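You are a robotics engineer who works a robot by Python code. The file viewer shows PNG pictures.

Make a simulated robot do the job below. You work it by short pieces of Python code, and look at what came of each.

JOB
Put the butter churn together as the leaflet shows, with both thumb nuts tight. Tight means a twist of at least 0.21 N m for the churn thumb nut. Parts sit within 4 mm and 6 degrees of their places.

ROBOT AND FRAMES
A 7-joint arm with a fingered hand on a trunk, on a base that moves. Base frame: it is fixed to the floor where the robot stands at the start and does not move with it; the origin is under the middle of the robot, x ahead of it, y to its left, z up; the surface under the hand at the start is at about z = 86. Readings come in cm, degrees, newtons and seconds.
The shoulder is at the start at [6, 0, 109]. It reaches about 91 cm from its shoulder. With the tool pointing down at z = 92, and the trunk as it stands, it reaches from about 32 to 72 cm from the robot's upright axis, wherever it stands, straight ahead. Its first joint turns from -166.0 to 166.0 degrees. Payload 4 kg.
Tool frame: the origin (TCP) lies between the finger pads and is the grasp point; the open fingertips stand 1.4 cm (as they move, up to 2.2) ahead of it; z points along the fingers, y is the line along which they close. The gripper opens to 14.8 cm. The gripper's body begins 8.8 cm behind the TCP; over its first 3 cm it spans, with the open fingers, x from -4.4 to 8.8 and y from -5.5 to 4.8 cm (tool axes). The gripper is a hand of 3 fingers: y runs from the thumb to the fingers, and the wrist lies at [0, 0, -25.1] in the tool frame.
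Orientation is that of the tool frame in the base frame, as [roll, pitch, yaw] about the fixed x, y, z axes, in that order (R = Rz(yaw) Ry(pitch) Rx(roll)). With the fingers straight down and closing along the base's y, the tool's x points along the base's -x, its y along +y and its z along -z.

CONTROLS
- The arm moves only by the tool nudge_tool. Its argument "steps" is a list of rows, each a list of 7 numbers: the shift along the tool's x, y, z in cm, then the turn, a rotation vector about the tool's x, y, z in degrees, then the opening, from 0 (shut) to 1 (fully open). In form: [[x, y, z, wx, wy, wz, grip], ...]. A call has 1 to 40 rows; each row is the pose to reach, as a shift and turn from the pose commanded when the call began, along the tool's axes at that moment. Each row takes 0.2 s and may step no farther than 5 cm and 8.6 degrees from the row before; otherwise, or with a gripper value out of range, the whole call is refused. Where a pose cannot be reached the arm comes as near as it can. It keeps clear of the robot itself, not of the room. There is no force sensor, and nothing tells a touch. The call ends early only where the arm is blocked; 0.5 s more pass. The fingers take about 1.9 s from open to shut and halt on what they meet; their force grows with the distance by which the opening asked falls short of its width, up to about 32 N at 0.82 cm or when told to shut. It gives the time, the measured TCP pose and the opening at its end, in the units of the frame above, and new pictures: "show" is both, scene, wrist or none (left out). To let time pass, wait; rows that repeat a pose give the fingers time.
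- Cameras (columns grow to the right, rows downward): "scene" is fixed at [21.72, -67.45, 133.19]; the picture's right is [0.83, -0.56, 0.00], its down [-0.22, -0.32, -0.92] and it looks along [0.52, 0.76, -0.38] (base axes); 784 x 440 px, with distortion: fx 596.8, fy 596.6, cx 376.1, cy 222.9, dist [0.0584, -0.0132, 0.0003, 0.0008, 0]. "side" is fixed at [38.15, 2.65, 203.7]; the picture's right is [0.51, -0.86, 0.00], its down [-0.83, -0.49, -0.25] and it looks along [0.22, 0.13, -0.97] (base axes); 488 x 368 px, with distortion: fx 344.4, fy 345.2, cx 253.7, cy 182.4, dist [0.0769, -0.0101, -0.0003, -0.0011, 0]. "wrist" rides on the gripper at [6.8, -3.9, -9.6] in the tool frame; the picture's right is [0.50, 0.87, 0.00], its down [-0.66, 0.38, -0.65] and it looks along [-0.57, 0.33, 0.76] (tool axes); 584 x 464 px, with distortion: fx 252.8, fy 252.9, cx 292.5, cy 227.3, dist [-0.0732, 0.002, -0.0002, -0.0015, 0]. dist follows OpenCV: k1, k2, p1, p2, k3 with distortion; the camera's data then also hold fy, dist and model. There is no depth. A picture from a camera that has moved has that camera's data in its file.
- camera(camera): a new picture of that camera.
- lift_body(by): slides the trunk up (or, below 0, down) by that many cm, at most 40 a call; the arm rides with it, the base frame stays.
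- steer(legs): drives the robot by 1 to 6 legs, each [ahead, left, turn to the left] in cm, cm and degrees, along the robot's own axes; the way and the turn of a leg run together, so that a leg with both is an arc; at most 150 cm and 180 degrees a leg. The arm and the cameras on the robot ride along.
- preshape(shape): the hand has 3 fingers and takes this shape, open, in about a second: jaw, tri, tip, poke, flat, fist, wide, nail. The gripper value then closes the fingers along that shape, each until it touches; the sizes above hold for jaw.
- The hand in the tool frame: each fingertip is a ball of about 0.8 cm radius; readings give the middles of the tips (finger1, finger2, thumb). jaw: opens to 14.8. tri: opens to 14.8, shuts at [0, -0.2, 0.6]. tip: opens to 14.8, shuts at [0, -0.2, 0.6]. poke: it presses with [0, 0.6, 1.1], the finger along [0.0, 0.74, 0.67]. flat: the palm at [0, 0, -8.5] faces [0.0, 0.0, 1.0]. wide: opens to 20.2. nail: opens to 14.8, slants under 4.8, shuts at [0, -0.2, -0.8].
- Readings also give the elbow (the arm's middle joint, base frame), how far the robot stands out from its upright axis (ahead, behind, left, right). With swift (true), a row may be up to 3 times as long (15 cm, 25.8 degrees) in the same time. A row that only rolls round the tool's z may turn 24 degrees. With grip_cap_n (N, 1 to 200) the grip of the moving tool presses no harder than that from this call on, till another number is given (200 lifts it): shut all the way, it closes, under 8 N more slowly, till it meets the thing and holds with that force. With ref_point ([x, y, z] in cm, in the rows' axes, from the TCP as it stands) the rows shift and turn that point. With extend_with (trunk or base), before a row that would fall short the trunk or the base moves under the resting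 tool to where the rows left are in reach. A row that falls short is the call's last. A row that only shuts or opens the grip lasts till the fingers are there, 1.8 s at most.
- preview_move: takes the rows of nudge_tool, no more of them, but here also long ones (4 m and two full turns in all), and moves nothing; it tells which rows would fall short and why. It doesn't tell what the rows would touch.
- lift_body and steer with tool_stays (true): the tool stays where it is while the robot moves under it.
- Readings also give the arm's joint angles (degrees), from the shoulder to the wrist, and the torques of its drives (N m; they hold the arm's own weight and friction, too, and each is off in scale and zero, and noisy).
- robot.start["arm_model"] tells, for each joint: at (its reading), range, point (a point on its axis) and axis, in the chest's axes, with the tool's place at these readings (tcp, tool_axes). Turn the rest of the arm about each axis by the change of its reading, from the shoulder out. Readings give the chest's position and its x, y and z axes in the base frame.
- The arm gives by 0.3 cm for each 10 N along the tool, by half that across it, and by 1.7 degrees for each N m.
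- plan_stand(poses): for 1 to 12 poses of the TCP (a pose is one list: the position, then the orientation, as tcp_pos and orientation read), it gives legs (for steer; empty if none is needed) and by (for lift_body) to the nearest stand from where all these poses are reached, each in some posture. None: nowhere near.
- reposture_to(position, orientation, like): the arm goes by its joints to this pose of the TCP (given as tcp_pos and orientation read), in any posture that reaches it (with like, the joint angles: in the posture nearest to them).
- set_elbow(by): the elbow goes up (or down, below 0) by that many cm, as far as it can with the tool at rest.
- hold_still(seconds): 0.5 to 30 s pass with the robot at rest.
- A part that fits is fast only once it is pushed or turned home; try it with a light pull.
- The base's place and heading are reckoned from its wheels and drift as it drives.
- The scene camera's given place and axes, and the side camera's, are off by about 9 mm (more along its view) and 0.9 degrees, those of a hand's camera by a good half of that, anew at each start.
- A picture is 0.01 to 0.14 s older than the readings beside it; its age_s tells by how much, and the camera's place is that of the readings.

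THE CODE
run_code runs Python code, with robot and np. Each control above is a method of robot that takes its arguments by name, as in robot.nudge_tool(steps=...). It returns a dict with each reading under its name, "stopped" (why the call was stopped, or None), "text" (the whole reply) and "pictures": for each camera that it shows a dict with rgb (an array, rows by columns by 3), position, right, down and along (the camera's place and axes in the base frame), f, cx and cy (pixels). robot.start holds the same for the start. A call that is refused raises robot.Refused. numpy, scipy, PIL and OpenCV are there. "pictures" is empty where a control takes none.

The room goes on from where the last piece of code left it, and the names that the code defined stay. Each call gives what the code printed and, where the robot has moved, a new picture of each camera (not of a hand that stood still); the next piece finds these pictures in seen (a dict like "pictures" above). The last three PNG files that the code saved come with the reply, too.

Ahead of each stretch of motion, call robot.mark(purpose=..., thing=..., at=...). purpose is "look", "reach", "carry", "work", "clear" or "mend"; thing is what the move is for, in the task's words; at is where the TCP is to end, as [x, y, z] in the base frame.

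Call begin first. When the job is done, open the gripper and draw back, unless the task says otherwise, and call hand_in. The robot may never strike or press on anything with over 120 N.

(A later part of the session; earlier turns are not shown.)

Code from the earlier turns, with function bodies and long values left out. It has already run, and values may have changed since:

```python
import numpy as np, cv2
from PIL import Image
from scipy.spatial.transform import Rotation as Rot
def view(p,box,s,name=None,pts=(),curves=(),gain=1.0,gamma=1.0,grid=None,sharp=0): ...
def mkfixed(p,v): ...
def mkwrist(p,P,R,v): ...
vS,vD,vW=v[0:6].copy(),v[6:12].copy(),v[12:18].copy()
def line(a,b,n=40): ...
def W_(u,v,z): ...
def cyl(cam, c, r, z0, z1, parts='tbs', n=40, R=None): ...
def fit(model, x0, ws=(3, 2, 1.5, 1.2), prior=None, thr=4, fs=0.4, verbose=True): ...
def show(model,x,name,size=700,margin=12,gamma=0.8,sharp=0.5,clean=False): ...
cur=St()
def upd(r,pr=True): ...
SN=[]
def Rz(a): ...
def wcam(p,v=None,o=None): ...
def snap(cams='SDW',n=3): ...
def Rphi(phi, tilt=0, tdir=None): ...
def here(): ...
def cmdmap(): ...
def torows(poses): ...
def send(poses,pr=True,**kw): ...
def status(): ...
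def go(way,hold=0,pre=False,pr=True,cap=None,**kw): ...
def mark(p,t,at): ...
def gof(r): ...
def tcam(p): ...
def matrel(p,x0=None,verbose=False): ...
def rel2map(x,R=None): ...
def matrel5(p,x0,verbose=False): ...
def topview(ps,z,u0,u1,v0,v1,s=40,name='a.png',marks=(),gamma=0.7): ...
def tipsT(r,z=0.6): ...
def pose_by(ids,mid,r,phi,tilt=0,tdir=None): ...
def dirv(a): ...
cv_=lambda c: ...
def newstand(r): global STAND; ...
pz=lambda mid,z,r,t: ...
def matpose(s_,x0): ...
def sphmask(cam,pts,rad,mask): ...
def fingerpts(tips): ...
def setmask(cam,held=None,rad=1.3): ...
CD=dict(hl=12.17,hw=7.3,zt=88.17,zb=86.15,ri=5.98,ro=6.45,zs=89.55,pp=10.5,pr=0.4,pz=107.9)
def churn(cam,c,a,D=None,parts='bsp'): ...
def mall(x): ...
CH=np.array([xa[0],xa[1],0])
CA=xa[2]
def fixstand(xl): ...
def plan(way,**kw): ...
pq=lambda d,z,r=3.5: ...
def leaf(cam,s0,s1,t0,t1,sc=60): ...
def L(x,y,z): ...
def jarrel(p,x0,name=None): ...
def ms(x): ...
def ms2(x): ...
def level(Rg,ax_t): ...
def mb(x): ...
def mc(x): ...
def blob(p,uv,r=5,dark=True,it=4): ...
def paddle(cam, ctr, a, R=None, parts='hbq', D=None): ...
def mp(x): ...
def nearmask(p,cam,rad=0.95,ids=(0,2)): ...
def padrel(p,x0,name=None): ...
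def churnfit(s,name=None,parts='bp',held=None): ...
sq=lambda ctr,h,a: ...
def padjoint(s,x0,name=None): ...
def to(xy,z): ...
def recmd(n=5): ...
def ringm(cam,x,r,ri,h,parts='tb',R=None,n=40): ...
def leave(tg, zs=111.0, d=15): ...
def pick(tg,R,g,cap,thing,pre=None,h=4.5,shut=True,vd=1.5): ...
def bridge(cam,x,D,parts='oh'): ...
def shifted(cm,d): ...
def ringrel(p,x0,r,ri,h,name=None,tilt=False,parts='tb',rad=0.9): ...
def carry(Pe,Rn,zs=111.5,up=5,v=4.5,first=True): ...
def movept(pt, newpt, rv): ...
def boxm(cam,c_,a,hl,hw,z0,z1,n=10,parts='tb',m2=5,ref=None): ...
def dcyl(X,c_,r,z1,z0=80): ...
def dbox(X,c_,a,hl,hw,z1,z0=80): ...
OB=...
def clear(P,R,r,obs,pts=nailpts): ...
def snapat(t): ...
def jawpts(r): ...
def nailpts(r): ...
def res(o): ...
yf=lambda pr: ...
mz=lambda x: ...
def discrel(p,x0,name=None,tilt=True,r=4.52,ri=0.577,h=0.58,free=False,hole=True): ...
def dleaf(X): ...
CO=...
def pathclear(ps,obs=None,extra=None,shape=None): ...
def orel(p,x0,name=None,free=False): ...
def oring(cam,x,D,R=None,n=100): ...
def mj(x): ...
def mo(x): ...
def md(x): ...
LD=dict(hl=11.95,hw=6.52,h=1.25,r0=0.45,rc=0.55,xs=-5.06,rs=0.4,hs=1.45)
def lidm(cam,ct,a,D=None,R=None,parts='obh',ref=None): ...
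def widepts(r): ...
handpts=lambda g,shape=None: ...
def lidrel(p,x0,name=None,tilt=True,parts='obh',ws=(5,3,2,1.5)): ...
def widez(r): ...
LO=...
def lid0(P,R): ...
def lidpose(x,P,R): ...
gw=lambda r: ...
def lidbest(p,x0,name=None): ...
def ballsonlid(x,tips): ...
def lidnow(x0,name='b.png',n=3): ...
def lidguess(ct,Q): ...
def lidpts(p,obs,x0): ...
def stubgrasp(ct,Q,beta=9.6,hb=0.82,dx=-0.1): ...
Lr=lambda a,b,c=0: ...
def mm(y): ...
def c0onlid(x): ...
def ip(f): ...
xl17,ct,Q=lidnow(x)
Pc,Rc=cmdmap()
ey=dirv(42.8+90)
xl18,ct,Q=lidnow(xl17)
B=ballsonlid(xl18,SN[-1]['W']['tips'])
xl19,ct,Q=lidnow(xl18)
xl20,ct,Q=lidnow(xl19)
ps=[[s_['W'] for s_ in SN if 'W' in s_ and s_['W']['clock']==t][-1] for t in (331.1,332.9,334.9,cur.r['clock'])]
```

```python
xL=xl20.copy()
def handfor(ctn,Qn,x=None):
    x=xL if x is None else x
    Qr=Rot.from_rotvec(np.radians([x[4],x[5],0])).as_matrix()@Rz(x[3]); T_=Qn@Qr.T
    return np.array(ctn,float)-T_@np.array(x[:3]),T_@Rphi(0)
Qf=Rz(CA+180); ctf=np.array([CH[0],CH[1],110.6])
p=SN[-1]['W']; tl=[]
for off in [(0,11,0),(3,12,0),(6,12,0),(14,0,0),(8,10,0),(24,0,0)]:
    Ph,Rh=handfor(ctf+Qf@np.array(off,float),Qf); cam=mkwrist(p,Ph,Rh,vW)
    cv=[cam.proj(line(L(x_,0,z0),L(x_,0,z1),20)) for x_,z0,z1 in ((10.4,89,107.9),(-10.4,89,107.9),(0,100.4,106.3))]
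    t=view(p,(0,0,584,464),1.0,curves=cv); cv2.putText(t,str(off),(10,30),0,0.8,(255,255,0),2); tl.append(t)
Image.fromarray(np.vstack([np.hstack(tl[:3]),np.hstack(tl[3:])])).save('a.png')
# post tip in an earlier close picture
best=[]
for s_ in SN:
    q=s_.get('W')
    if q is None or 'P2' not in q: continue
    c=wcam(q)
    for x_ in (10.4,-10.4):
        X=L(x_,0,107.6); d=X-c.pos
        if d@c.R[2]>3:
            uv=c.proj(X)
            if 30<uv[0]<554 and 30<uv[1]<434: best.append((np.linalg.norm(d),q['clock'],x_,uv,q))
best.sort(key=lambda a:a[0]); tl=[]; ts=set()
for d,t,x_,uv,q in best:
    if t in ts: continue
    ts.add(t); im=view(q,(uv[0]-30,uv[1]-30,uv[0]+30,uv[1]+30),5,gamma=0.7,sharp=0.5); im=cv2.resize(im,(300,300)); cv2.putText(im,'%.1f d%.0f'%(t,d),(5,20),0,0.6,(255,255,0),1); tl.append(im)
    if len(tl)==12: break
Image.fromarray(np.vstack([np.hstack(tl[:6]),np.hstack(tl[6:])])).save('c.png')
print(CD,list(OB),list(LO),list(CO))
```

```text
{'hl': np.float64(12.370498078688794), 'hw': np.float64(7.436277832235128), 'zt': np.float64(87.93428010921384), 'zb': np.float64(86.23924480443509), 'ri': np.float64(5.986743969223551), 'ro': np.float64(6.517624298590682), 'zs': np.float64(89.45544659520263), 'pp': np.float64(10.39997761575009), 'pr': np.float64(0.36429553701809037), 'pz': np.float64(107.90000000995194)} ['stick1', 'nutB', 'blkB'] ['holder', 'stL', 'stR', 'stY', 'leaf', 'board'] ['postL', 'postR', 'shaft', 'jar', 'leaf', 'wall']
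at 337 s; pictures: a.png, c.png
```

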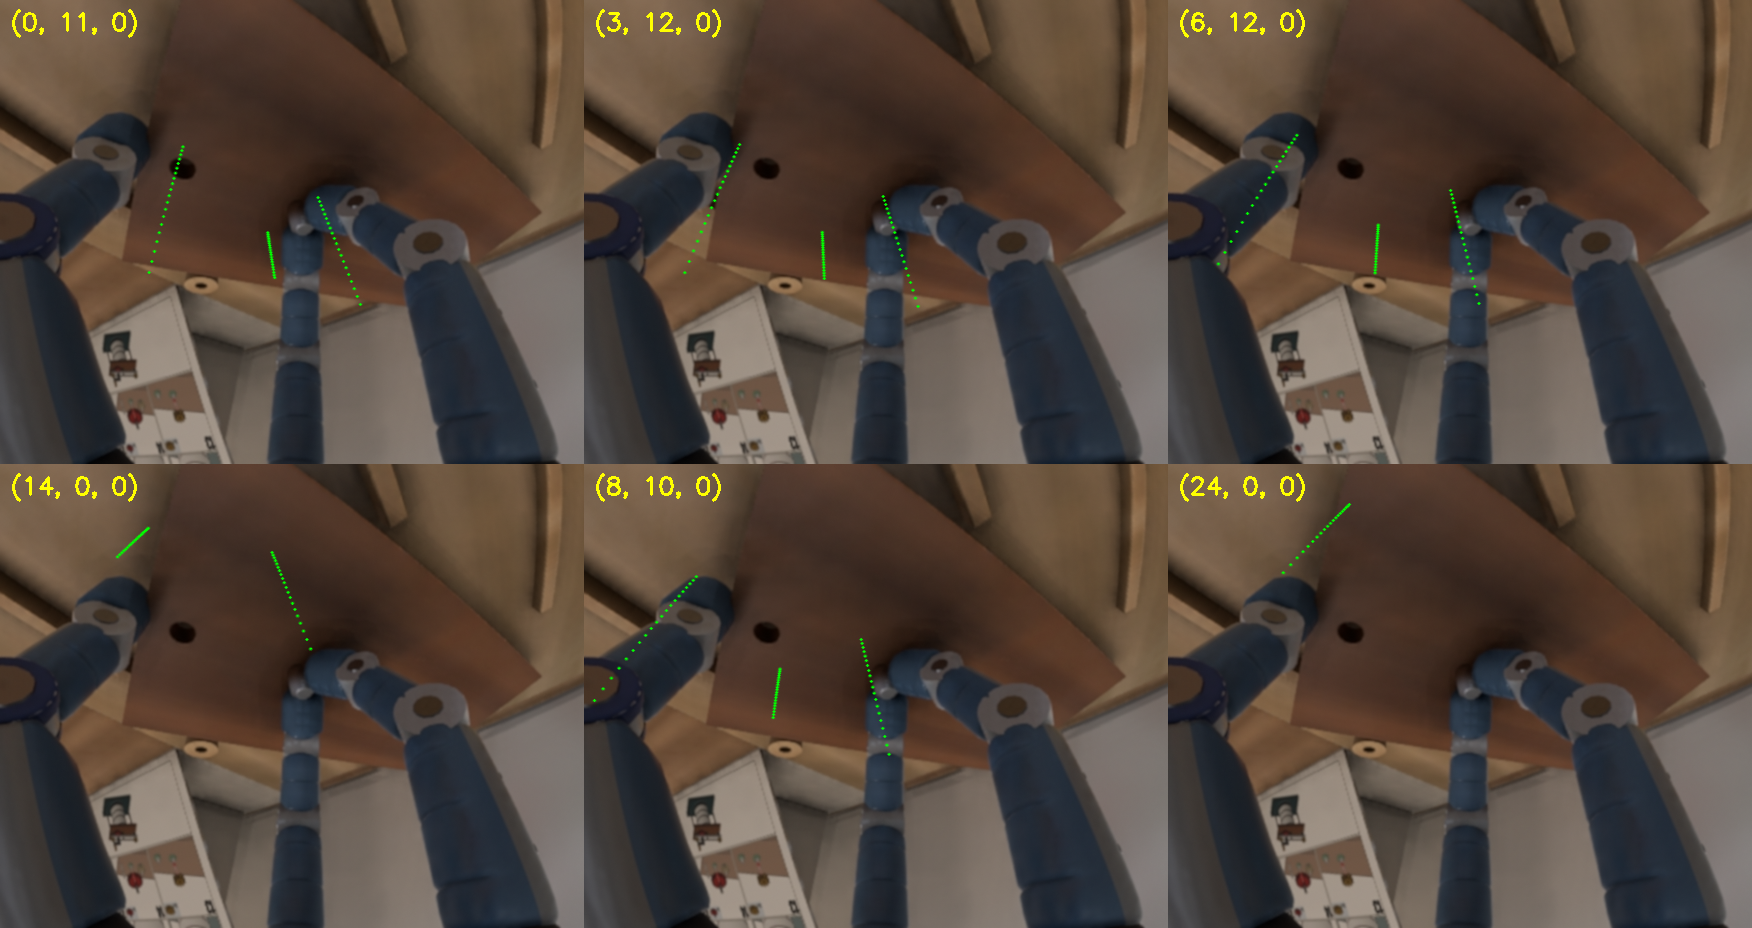

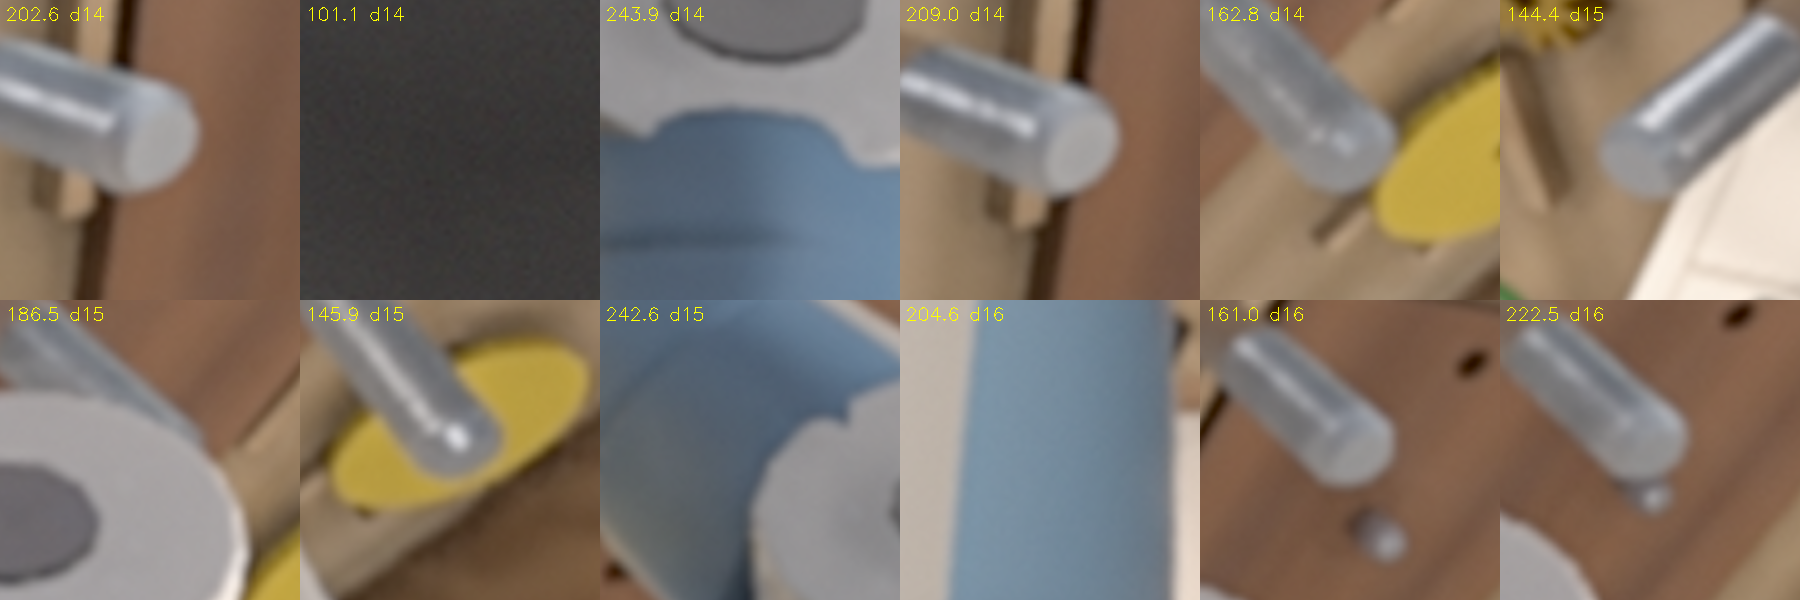

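```python
snap('W',1); P,R=here(); Pc,Rc=cmdmap(); ct,Q=lidpose(xL,P,R)
def wayL(ctn,a,**k):
    Ph,Rh=handfor(ctn,Rz(a)); return dict(P=Ph+(Pc-P)*0.5,R=Rh,**k)
W4=np.array([CH[0],CH[1],109.9])+Qf@np.array([0.5,13.5,0])
way=[wayL(ct+[-0.8,-0.3,4.5],44,b=3,v=1.6),wayL(W_(69,31,104.5),75,b=7),wayL(W_(57.5,15,109.9),106,b=6),wayL(W4,CA+180)]
ps=plan(way,v=3.0,acc=0.55,wmax=5.5); print(len(ps))
Qr=Rot.from_rotvec(np.radians([xL[4],xL[5],0])).as_matrix()@Rz(xL[3])
gx,gy=np.meshgrid(np.linspace(-11.9,11.9,25),np.linspace(-6.5,6.5,14))
LP=np.vstack([np.c_[gx.ravel(),gy.ravel(),np.full(gx.size,z)] for z in (0,-1.2)])
LT=(np.array(xL[:3])+LP@Qr.T)@Rphi(0)
obs={**CO,**{k:LO[k] for k in ('holder','stL','stR')}}
for k,f in obs.items():
    d=[float(f(p_[0]+LT@p_[1].T).min()) for p_ in ps]; print(k,round(min(d),2),int(np.argmin(d)))
print(robot.preview_move(steps=torows(ps))['text'])
```

```text
24
postL -0.25 12
postR 6.62 21
shaft 4.68 15
jar 4.06 13
leaf 9.06 0
wall 5.81 0
holder 8.41 5
stL 19.16 1
stR 13.26 6
every row is in reach
fingertips at the last pose, as now bent (base frame): [[55.4, 14.4, 111.0], [56.9, 15.3, 111.0], [59.6, 7.7, 109.5]]
at 337 s; pictures: scene, wrist, side
```

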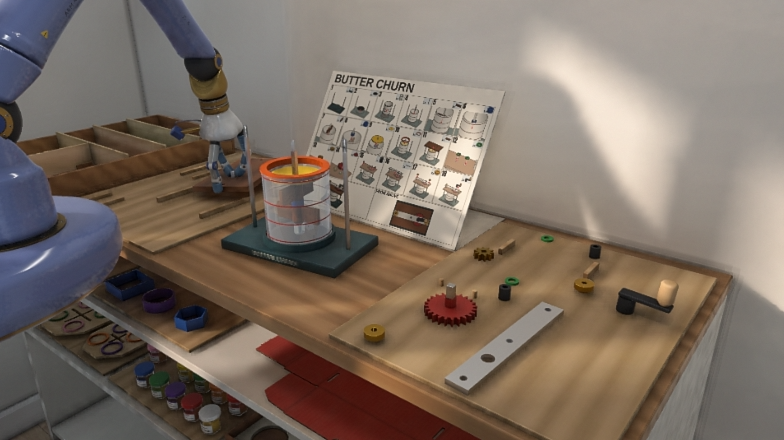

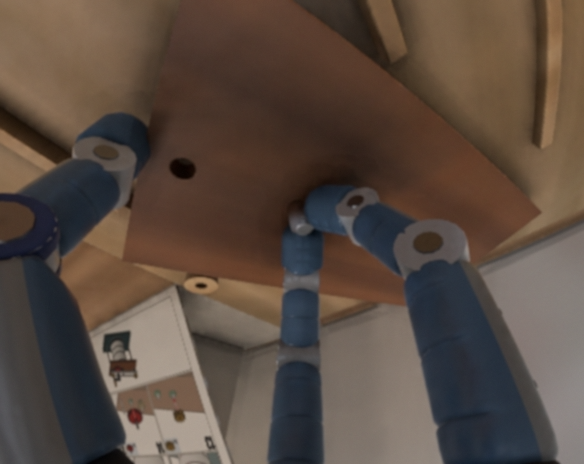

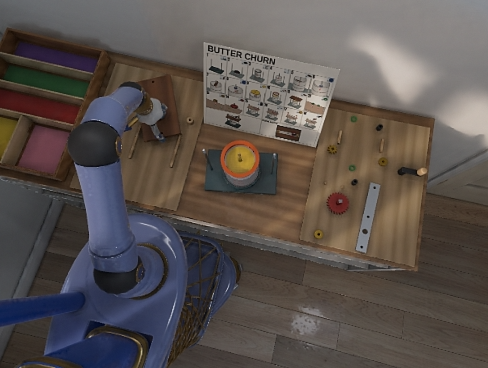

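```python
way=[wayL(ct+[-1.2,-0.3,5],44,b=3,v=1.6),wayL(W_(68,35.5,106),66,b=7),wayL(W_(56.5,20,111),100,b=7),wayL(W4,CA+180)]
ps=plan(way,v=3.0,acc=0.55,wmax=5.5); print(len(ps)); mins=[]
for k,f in obs.items():
    d=[float(f(p_[0]+LT@p_[1].T).min()) for p_ in ps]; print(k,round(min(d),2),int(np.argmin(d))); mins.append(min(d))
txt=robot.preview_move(steps=torows(ps))['text']; print(txt)
if min(mins)>2.5 and 'every row' in txt:
    mark('carry','wooden lid',ps[-1][0]); send(ps)
    xl21,ct,Q=lidnow(xL,n=6); print('C0',c0onlid(xl21)); print(np.round(xl21-xL,3))
```

```text
26
postL 3.56 14
postR 6.79 25
shaft 6.64 21
jar 6.88 25
leaf 9.1 0
wall 5.86 0
holder 9.24 5
stL 18.8 4
stR 13.23 6
every row is in reach
fingertips at the last pose, as now bent (base frame): [[55.4, 14.4, 111.0], [56.9, 15.3, 111.0], [59.6, 7.7, 109.5]]
t 342.6 map [ 55.43  13.49 111.39] phi 55.7 meas-cmd [ 0.07  0.07 -0.01] [-0.05 -0.2  -0.27] w 5.43 g 0.000 
  q [47.2, 14.6, -1.7, 99.8, 5.4, 75.7, -150.3] tq [-0.72, -12.25, -0.02, -6.79, 0.16, 0.29, 0.01] chest z 114.43 
  tips [[0.73, 1.04, 0.69], [-0.81, 1.09, 0.63], [0.0, -6.97, 0.53]]
fit [ 2.82   4.471 -2.458 59.427 -9.436  5.029] sd [0.004 0.005 0.008 0.038 0.052 0.146] med 0.23 n 98 / 196
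r [1.15 1.25 6.97] side [ 0.54 -0.54 -0.  ]
[[ -4.51   0.88   0.96]
 [ -4.45  -0.66   1.02]
 [-12.4    0.08  -0.38]]
ballz [110.98 111.02 109.59] lid [ 52.99  18.65 110.04] yaw 115.62 slopes [0.33 0.78]
C0 [[-5.54  0.14  0.85]]
[ 0.201 -0.012  0.107 -0.896  0.977  0.6  ]
at 343 s; pictures: scene, wrist, side, b.png
```

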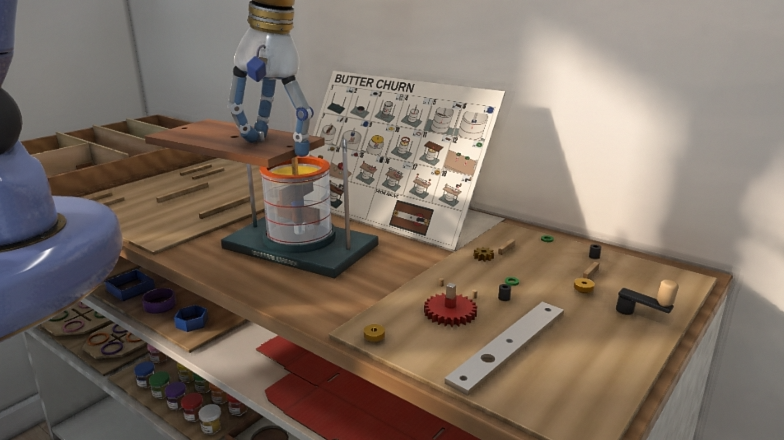

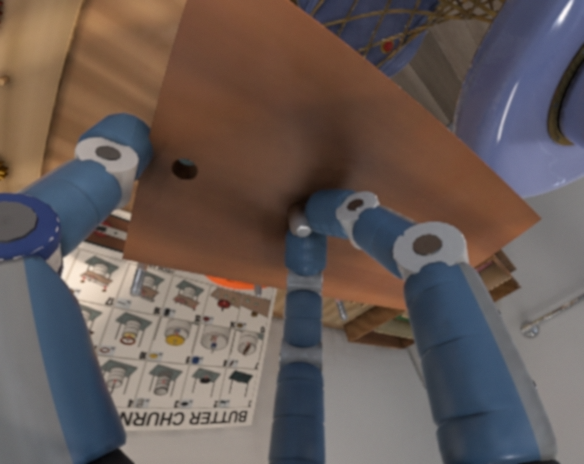

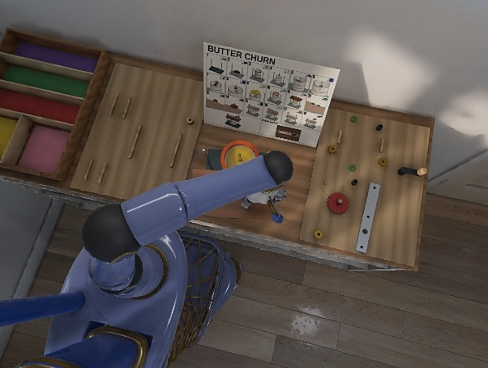

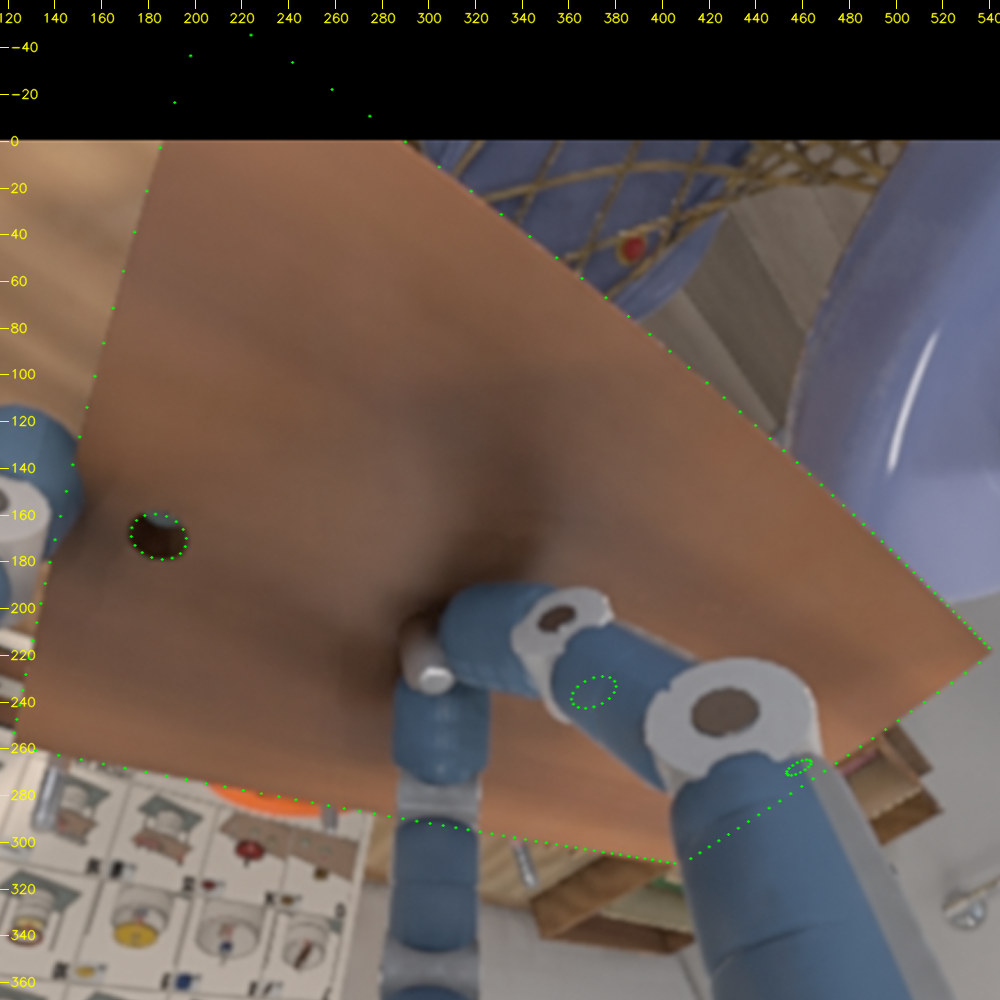

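```python
s=snap(n=8); p=s['W']; P,R=here()
xa=lidrel(p,xl21,parts='oh',ws=(2,1.5)); ct,Q=lidpose(xa,P,R); print(ct,np.degrees(np.arctan2(Q[1,0],Q[0,0])),np.degrees(Q[2,:2]))
cw=wcam(p); mk0=p['mask'].copy()
H=ct+np.array([[a,b,0] for a in(-11.89,11.89) for b in (-6.52,6.52)])@Q.T
mk=np.zeros(mk0.shape,np.uint8); pl=np.vstack([line(H[i],H[j],40) for i,j in ((0,1),(1,3),(3,2),(2,0))]); cv2.fillPoly(mk,[cw.proj(pl).round().astype(np.int32)],1); mk=cv2.dilate(mk,np.ones((3,3)))
p['mask']=mk0|(mk>0)
def postm(cam,c,zt,rt=0.26,r=0.365,z0=None,hc=0.3):
    return [(cam,k) for k in cyl(cam,c,r,(zt-3.0) if z0 is None else z0,zt-hc+0.25,'s',60)+cyl(cam,c,rt,0,zt,'T',24)]
def mm(x): return postm(cw,np.array([x[0],x[1]])+10.4*dirv(x[2])[:2],x[3])+postm(cw,np.array([x[0],x[1]])-10.4*dirv(x[2])[:2],x[3])
xc=fit(mm,[CH[0],CH[1],CA,107.9],ws=(3,2,1.5,1.2),thr=2,prior=[1,1,2,0.1])
tl=[]
for x_,z in ((10.4,107.4),(0,106),(-10.4,107.4)):
    uv=cw.proj(L(x_,0,z)); cv_=[cw.proj(k[1]) for k in mm(xc)]+[cw.proj(k[1]) for k in postm(cw,xc[:2],106.3,r=0.35,rt=0.25)]
    b=(uv[0]-20,uv[1]-22,uv[0]+20,uv[1]+18); tl.append(np.vstack([cv2.resize(view(p,b,12,curves=c_,gamma=0.8,sharp=0.5),(480,480)) for c_ in (cv_,[])]))
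Image.fromarray(np.hstack(tl)).save('a.png')
```

```text
fit [ 2.82   4.47  -2.458 59.424 -9.456  4.992] sd [0.004 0.005 0.008 0.033 0.053 0.142] med 0.21 n 100 / 196
[ 52.995  18.645 110.037] 115.6134567794876 [0.33  0.735]
fit [ 64.703  23.744 -64.749 108.227] sd [0.026 0.016 0.152 0.025] med 0.16 n 54 / 72
at 343 s; pictures: a.png
```

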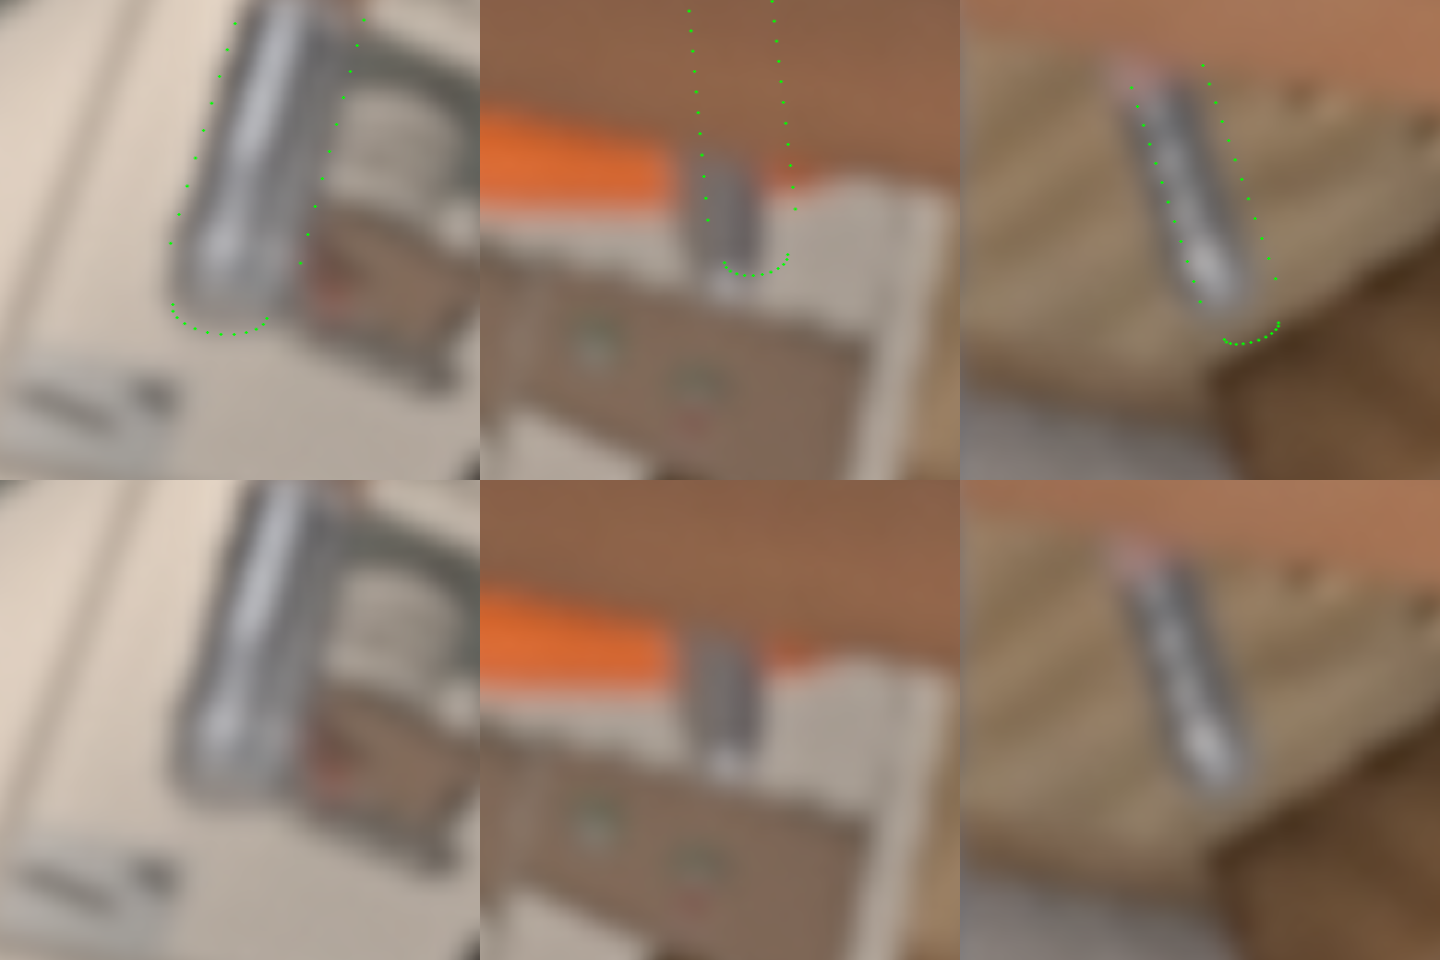

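```python
def tiles(x,name):
    tl=[]
    for x_,z in ((10.4,107.4),(0,106),(-10.4,107.4)):
        uv=cw.proj(L(x_,0,z)); cv_=[cw.proj(k[1]) for k in mm(x)]+[cw.proj(k[1]) for k in postm(cw,x[:2],x[3]-1.6,r=0.35,rt=0.25)]
        b=(uv[0]-18,uv[1]-20,uv[0]+18,uv[1]+16); tl.append(cv2.resize(view(p,b,16,curves=cv_,gamma=0.8,sharp=0.8,grid=5),(576,576)))
    Image.fromarray(np.hstack(tl)).save(name)
tiles([CH[0],CH[1],CA,107.9],'a.png')
view(s['S'],(130,100,370,200),7,'c.png',gamma=0.75,sharp=0.7,grid=20);
```

```text
at 343 s; pictures: a.png, c.png
```

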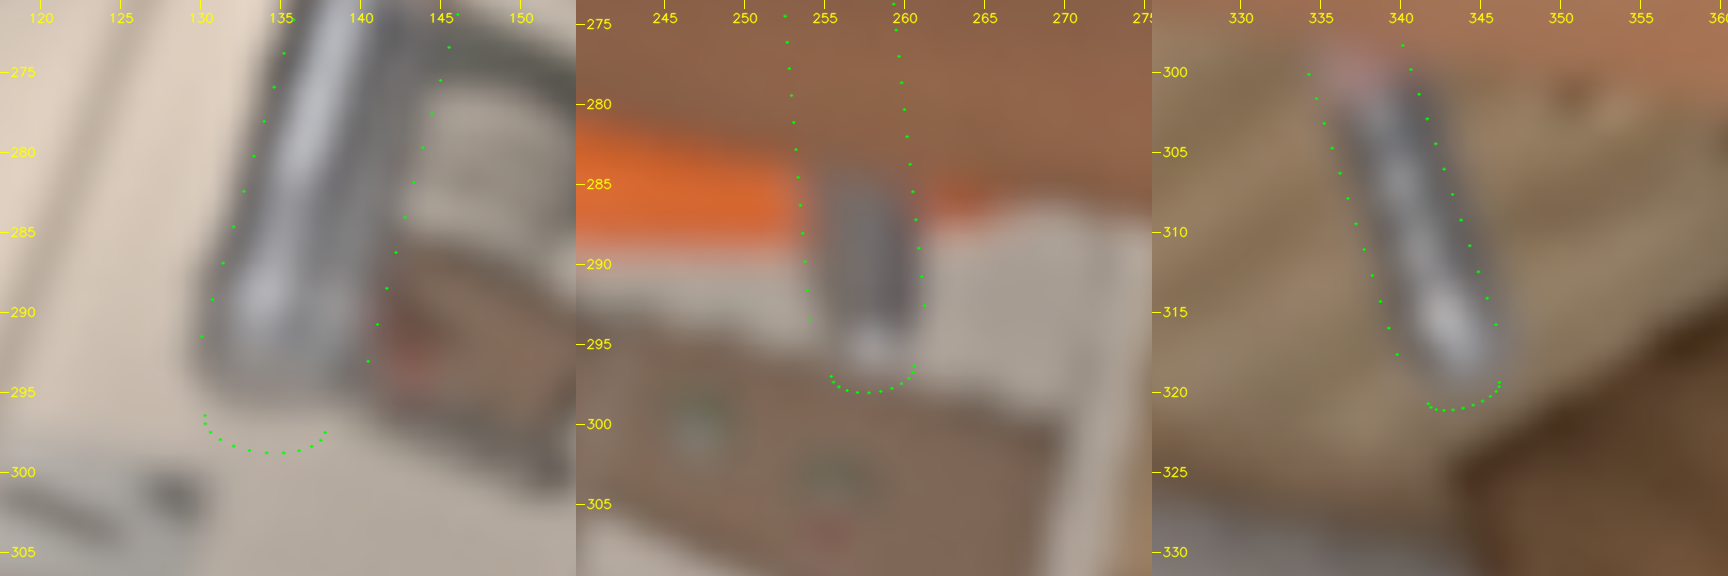

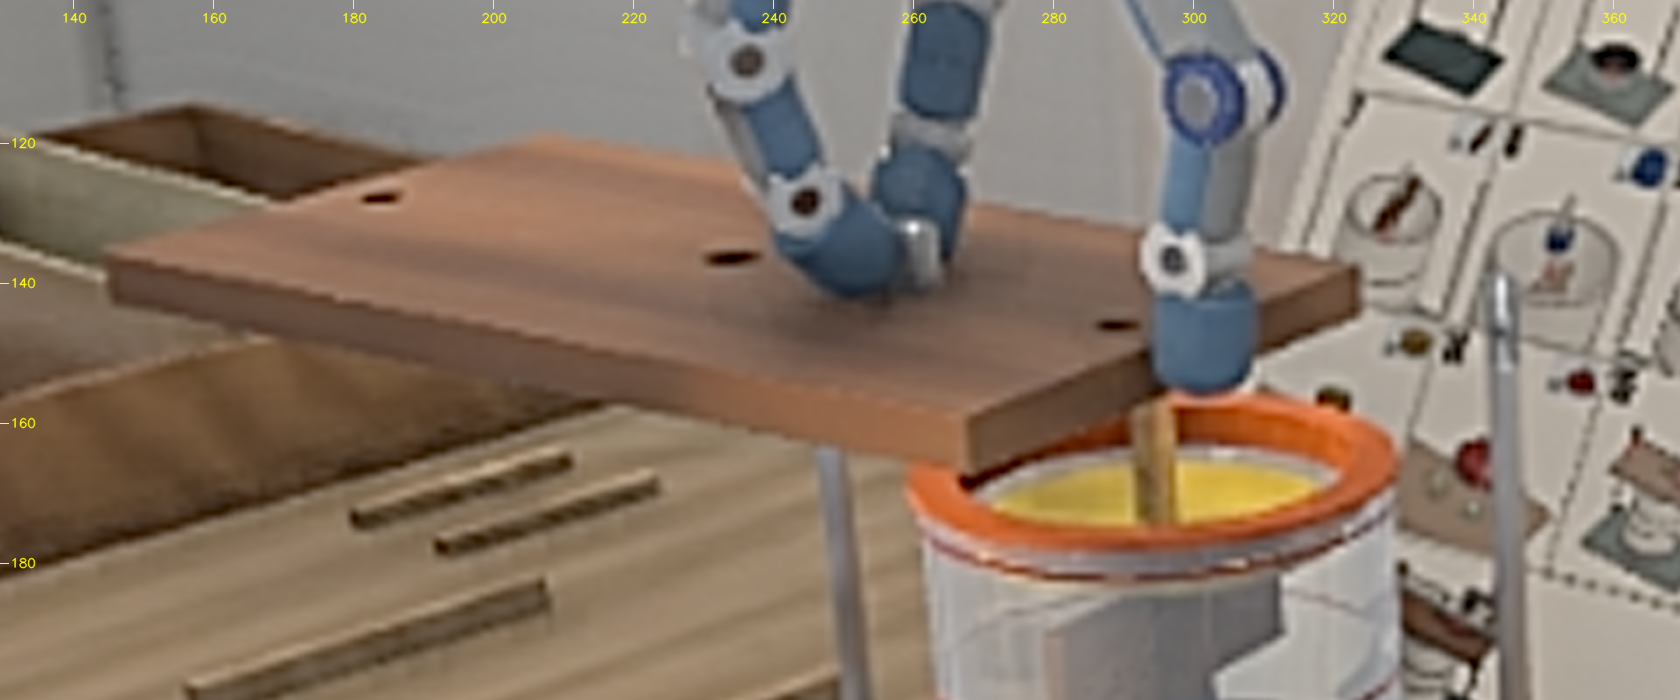

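```python
def lidto(x,ctn,a):
    P,R=here(); ct,Q=lidpose(x,P,R); rv=np.degrees(Rot.from_matrix(Rz(a)@Q.T).as_rotvec()); return movept(ct,ctn,rv)
ctn=np.array([CH[0],CH[1],109.95])+Qf@np.array([-0.05,0.1,0])
w=lidto(xa,ctn,CA+180); mark('carry','wooden lid',w['P'])
wm=dict(P=(w['P']+cmdmap()[0])/2+[0,0,0.35],R=w['R'],b=5)
go([wm,w],v=2.2,acc=0.5)
s=snap(n=8); p=s['W']; P,R=here()
xb=lidrel(p,xa,'b.png',parts='oh',ws=(4,2.5,1.5)); ct,Q=lidpose(xb,P,R); print(np.round(xb-xa,3)); print(ct,np.round(Qf.T@(ct-[CH[0],CH[1],0]),3),np.degrees(np.arctan2(Q[1,0],Q[0,0]))-180-CA,np.degrees(Q[2,:2]))
view(s['S'],(195,90,395,190),8,'c.png',gamma=0.75,sharp=0.7,grid=20);
```

```text
t 344.9 map [ 67.75  18.86 111.49] phi 57.0 meas-cmd [0.1  0.05 0.15] [-0.02 -0.16 -0.03] w 5.42 g 0.000 
  q [37.9, 29.2, 2.5, 77.7, 5.9, 81.4, -137.9] tq [-0.49, -16.05, 0.61, -6.98, 0.34, 0.22, 0.0] chest z 114.43 
  tips [[0.65, 1.04, 0.62], [-0.82, 1.11, 0.56], [0.0, -6.97, 0.53]]
fit [ 2.806  4.441 -2.451 59.393 -9.196  5.238] sd [0.005 0.005 0.008 0.045 0.043 0.146] med 0.19 n 99 / 196
[-0.014 -0.028  0.008 -0.03   0.26   0.246]
[ 65.346  23.998 110.027] [ -0.111  -0.023 110.027] 0.34606654342150733 [0.406 0.453]
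at 345 s; pictures: scene, wrist, side, b.png, c.png
```

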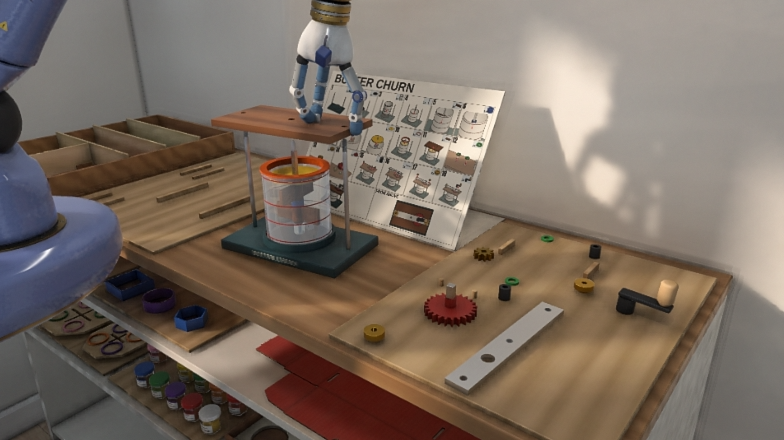

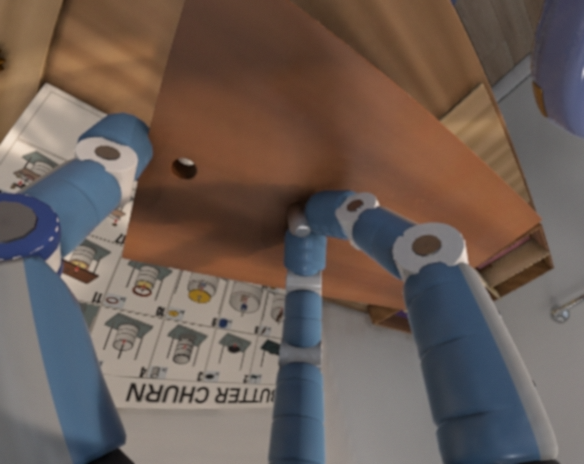

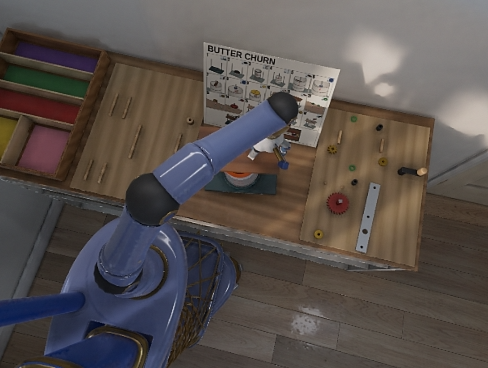

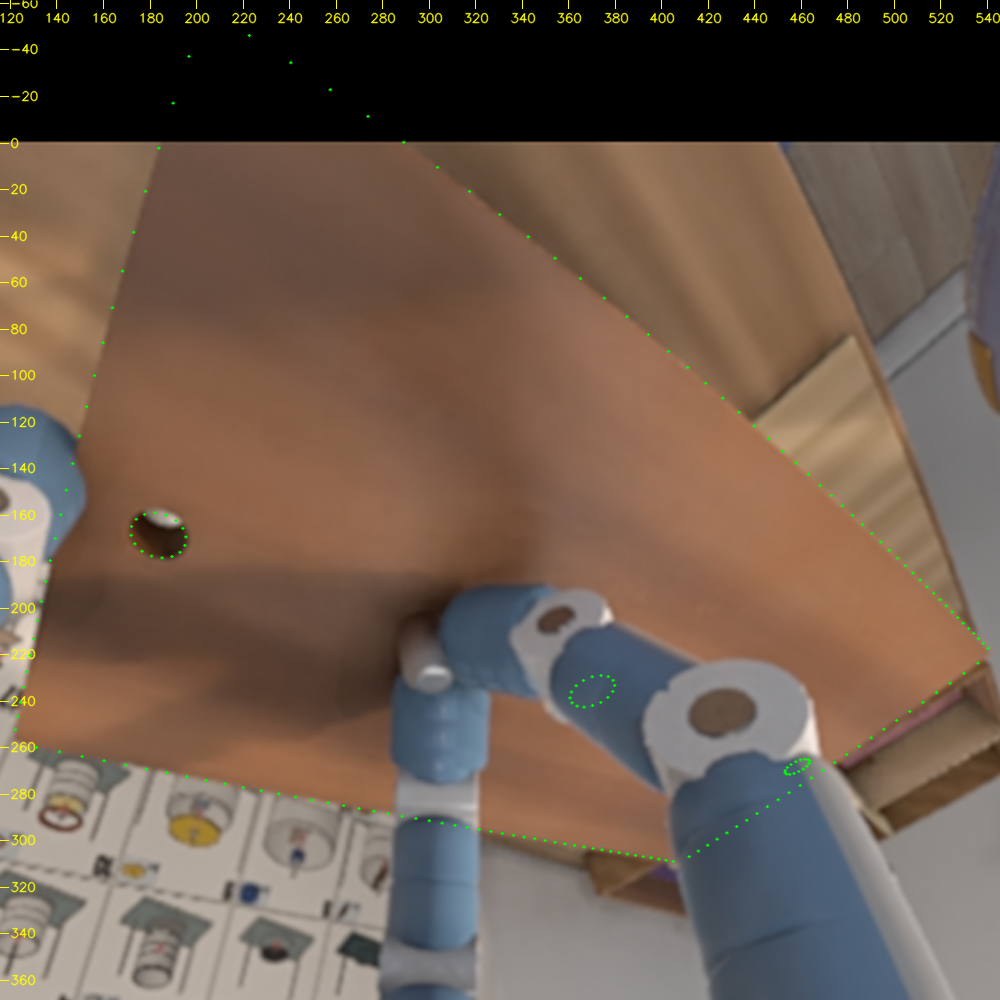

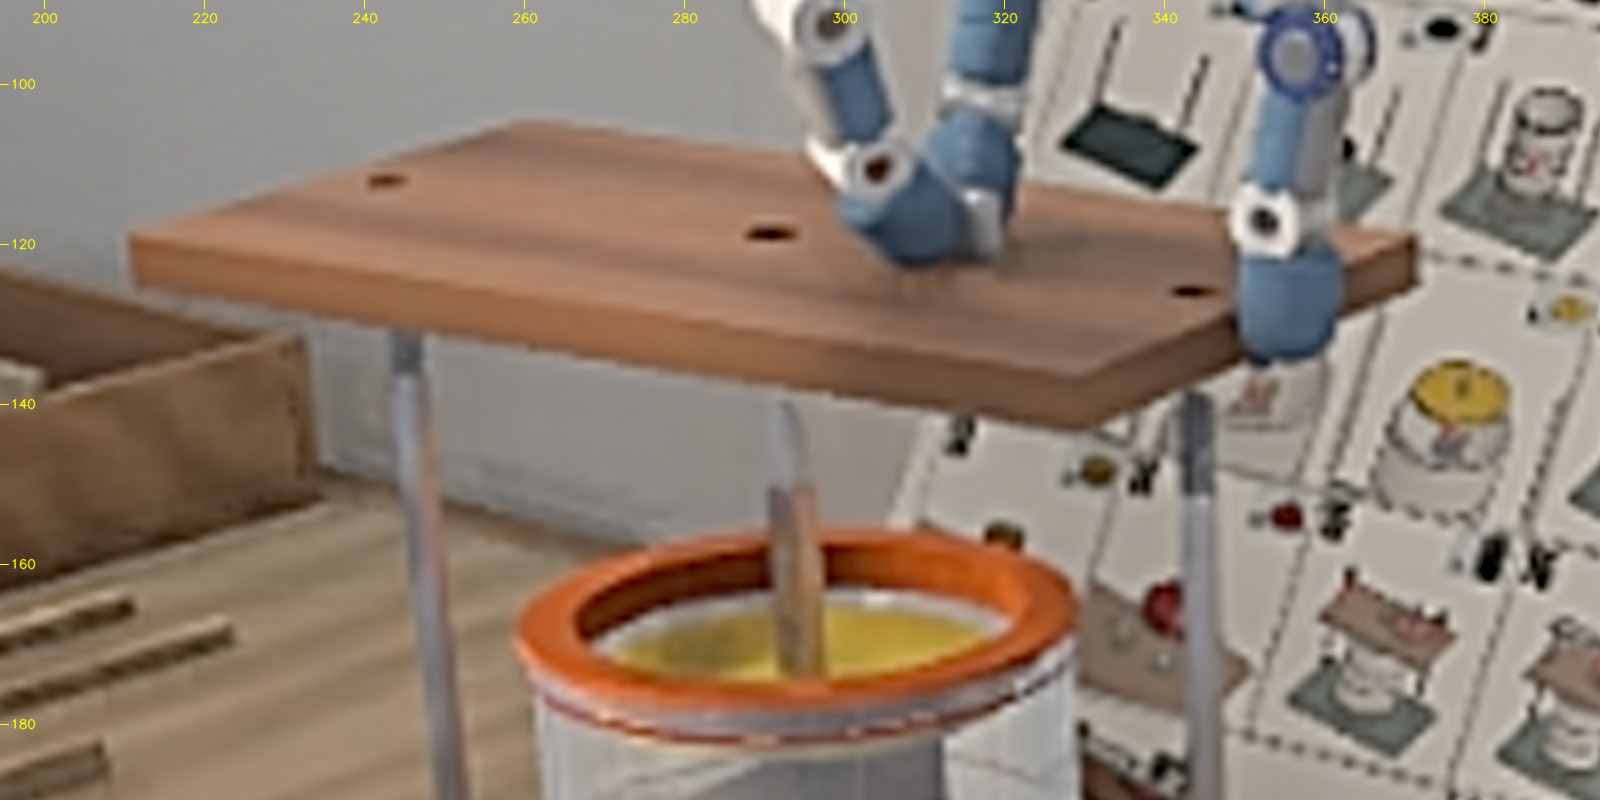

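```python
def postlat(cs,c,z0,z1,r=0.365,feat=None):
    d=np.array([c[0],c[1],0])-[cs.pos[0],cs.pos[1],0]; d/=np.linalg.norm(d); e=np.array([d[1],-d[0],0])
    def mm(x): return [(cs,k)+((feat,) if feat else ()) for k in cyl(cs,np.array([c[0],c[1],0])+e*x[0],x[1],z0,z1,'s',150)]
    x=fit(mm,[0,r],ws=(1.5,1.2,1.0),thr=2,verbose=False,prior=[1,0.1]); return x,e,mm
def scenecheck(s,ct,Q,z1=106.8,holes=(-10.4,0,10.4)):
    ps_=s['S']; cs=mkfixed(ps_,vS); ps_.pop('mask',None); out=[]
    for xl in holes:
        c=L(-xl,0,0); x,e,mm=postlat(cs,c,*((97,z1) if xl else (104.6,105.8)),r=0.365 if xl else 0.35)
        Hh=ct+Q@np.array([xl,0,0]); uv=blob(ps_,cs.proj(Hh),r=4.2 if xl else 4.8); d=cs.ray(uv); dd=(Hh-cs.pos)@d; X=cs.pos+d*dd
        lat=(X-c)@e; out.append((lat-x[0],e)); print(xl,'post lat %.3f r %.2f'%tuple(x),'hole lat %.3f (model %.3f) dz %.2f'%(lat,(Hh-c)@e,X[2]-Hh[2]),'hole-post %.3f'%(lat-x[0]),'e in lid frame',np.round(Qf.T@e,2))
    return out
o=scenecheck(s,ct,Q)
cs=mkfixed(s['S'],vS); setmask(cs)
def mm(x): return lidm(cs,x,x[3],R=Rot.from_rotvec(np.radians([x[4],x[5],0])).as_matrix(),parts='obh',ref=[*ct,116.7])
xs_=fit(mm,[*ct,117,0,0],ws=(2.5,1.5,1.2),thr=3); print(Qf.T@(xs_[:3]-[CH[0],CH[1],0]),xs_[3]-180-CA); show(mm,xs_,'a.png',1400,margin=5)
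```

```text
-10.4 post lat -0.008 r 0.38 hole lat 0.020 (model 0.139) dz -0.09 hole-post 0.028 e in lid frame [-0.84 -0.54  0.  ]
0 post lat -0.005 r 0.43 hole lat -0.048 (model 0.101) dz -0.08 hole-post -0.043 e in lid frame [-0.79 -0.61  0.  ]
10.4 post lat -0.055 r 0.42 hole lat -0.110 (model 0.055) dz -0.09 hole-post -0.055 e in lid frame [-0.74 -0.67  0.  ]
fit [ 65.691  24.977 109.704 117.465   0.425   0.393] sd [0.215 0.454 0.12  0.322 0.124 0.09 ] med 0.15 n 210 / 270
[  0.609  -0.77  109.704] 0.7870424717411098
at 345 s; pictures: a.png
```

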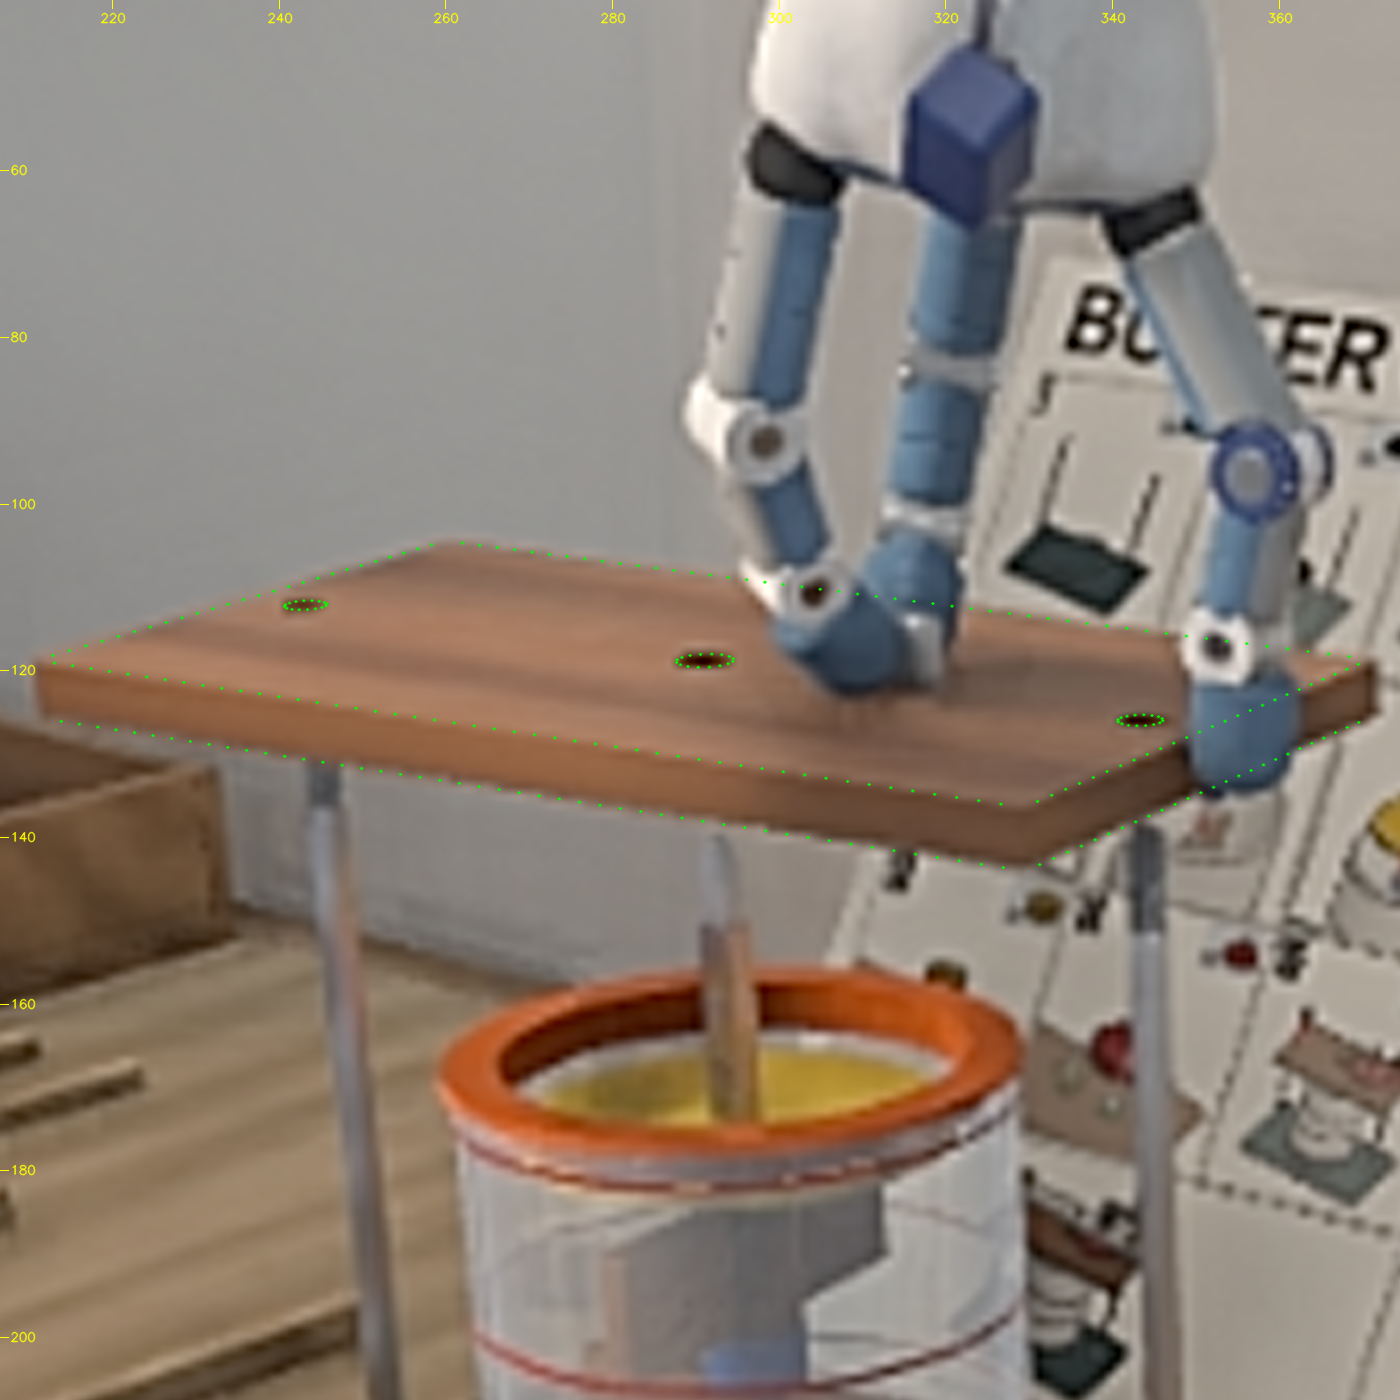

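```python
ctn=ct+Qf@np.array([-0.02,0.03,0]); ctn[2]=109.3
w=lidto(xb,ctn,CA+180+0.02); w2=dict(P=w['P']-[0,0,0.62],v=0.3)
mark('carry','wooden lid',w2['P'])
go([dict(w,b=0.2),w2],v=0.5,acc=0.3)
def lidcheck(x0,name='b.png',n=5):
    s=snap('SW',n); p=s['W']; P,R=here()
    x=lidrel(p,x0,None,parts='oh',ws=(4,2.5,1.5)); ct,Q=lidpose(x,P,R); print('in hand',np.round(x-x0,3)); print('lid',np.round(Qf.T@(ct-[CH[0],CH[1],0]),3),'yaw %.2f'%(np.degrees(np.arctan2(Q[1,0],Q[0,0]))-180-CA),np.round(np.degrees(Q[2,:2]),2)); print(ballsonlid(x,p['tips']).tolist())
    a=view(s['S'],(205,95,385,215),6,gamma=0.75,sharp=0.7,grid=20); b=view(p,(140,120,230,210),8,gamma=0.6,sharp=0.5,grid=20); Image.fromarray(np.hstack([a,b])).save(name)
    return s,x,ct,Q
s,xc_,ct,Q=lidcheck(xb); o=scenecheck(s,ct,Q,z1=105.3,holes=(-10.4,10.4))
```

```text
t 345.9 map [ 67.59  18.8  110.12] phi 56.6 meas-cmd [-0.    0.03  0.09] [-0.22  0.02 -0.2 ] w 5.44 g 0.000 
  q [37.8, 29.1, 2.5, 80.3, 5.8, 78.3, -137.7] tq [-0.6, -16.19, 0.34, -7.17, 0.2, 0.23, 0.01] chest z 114.43 
  tips [[0.69, 1.0, 0.63], [-0.88, 1.12, 0.52], [0.03, -7.08, 0.55]]
fit [ 2.791  4.414 -2.446 59.45  -9.022  5.061] sd [0.005 0.006 0.008 0.049 0.049 0.139] med 0.24 n 101 / 196
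in hand [-0.015 -0.027  0.004  0.057  0.175 -0.177]
lid [ -0.131   0.053 108.599] yaw -0.17 [-0.1   0.22]
[[-4.48, 0.85, 1.03], [-4.37, -0.72, 1.16], [-12.44, 0.12, -0.34]]
-10.4 post lat -0.007 r 0.37 hole lat -0.016 (model 0.064) dz -0.02 hole-post -0.009 e in lid frame [-0.84 -0.54  0.  ]
10.4 post lat -0.061 r 0.42 hole lat 0.028 (model 0.082) dz -0.05 hole-post 0.089 e in lid frame [-0.74 -0.67  0.  ]
at 346 s; pictures: scene, wrist, side, b.png
```

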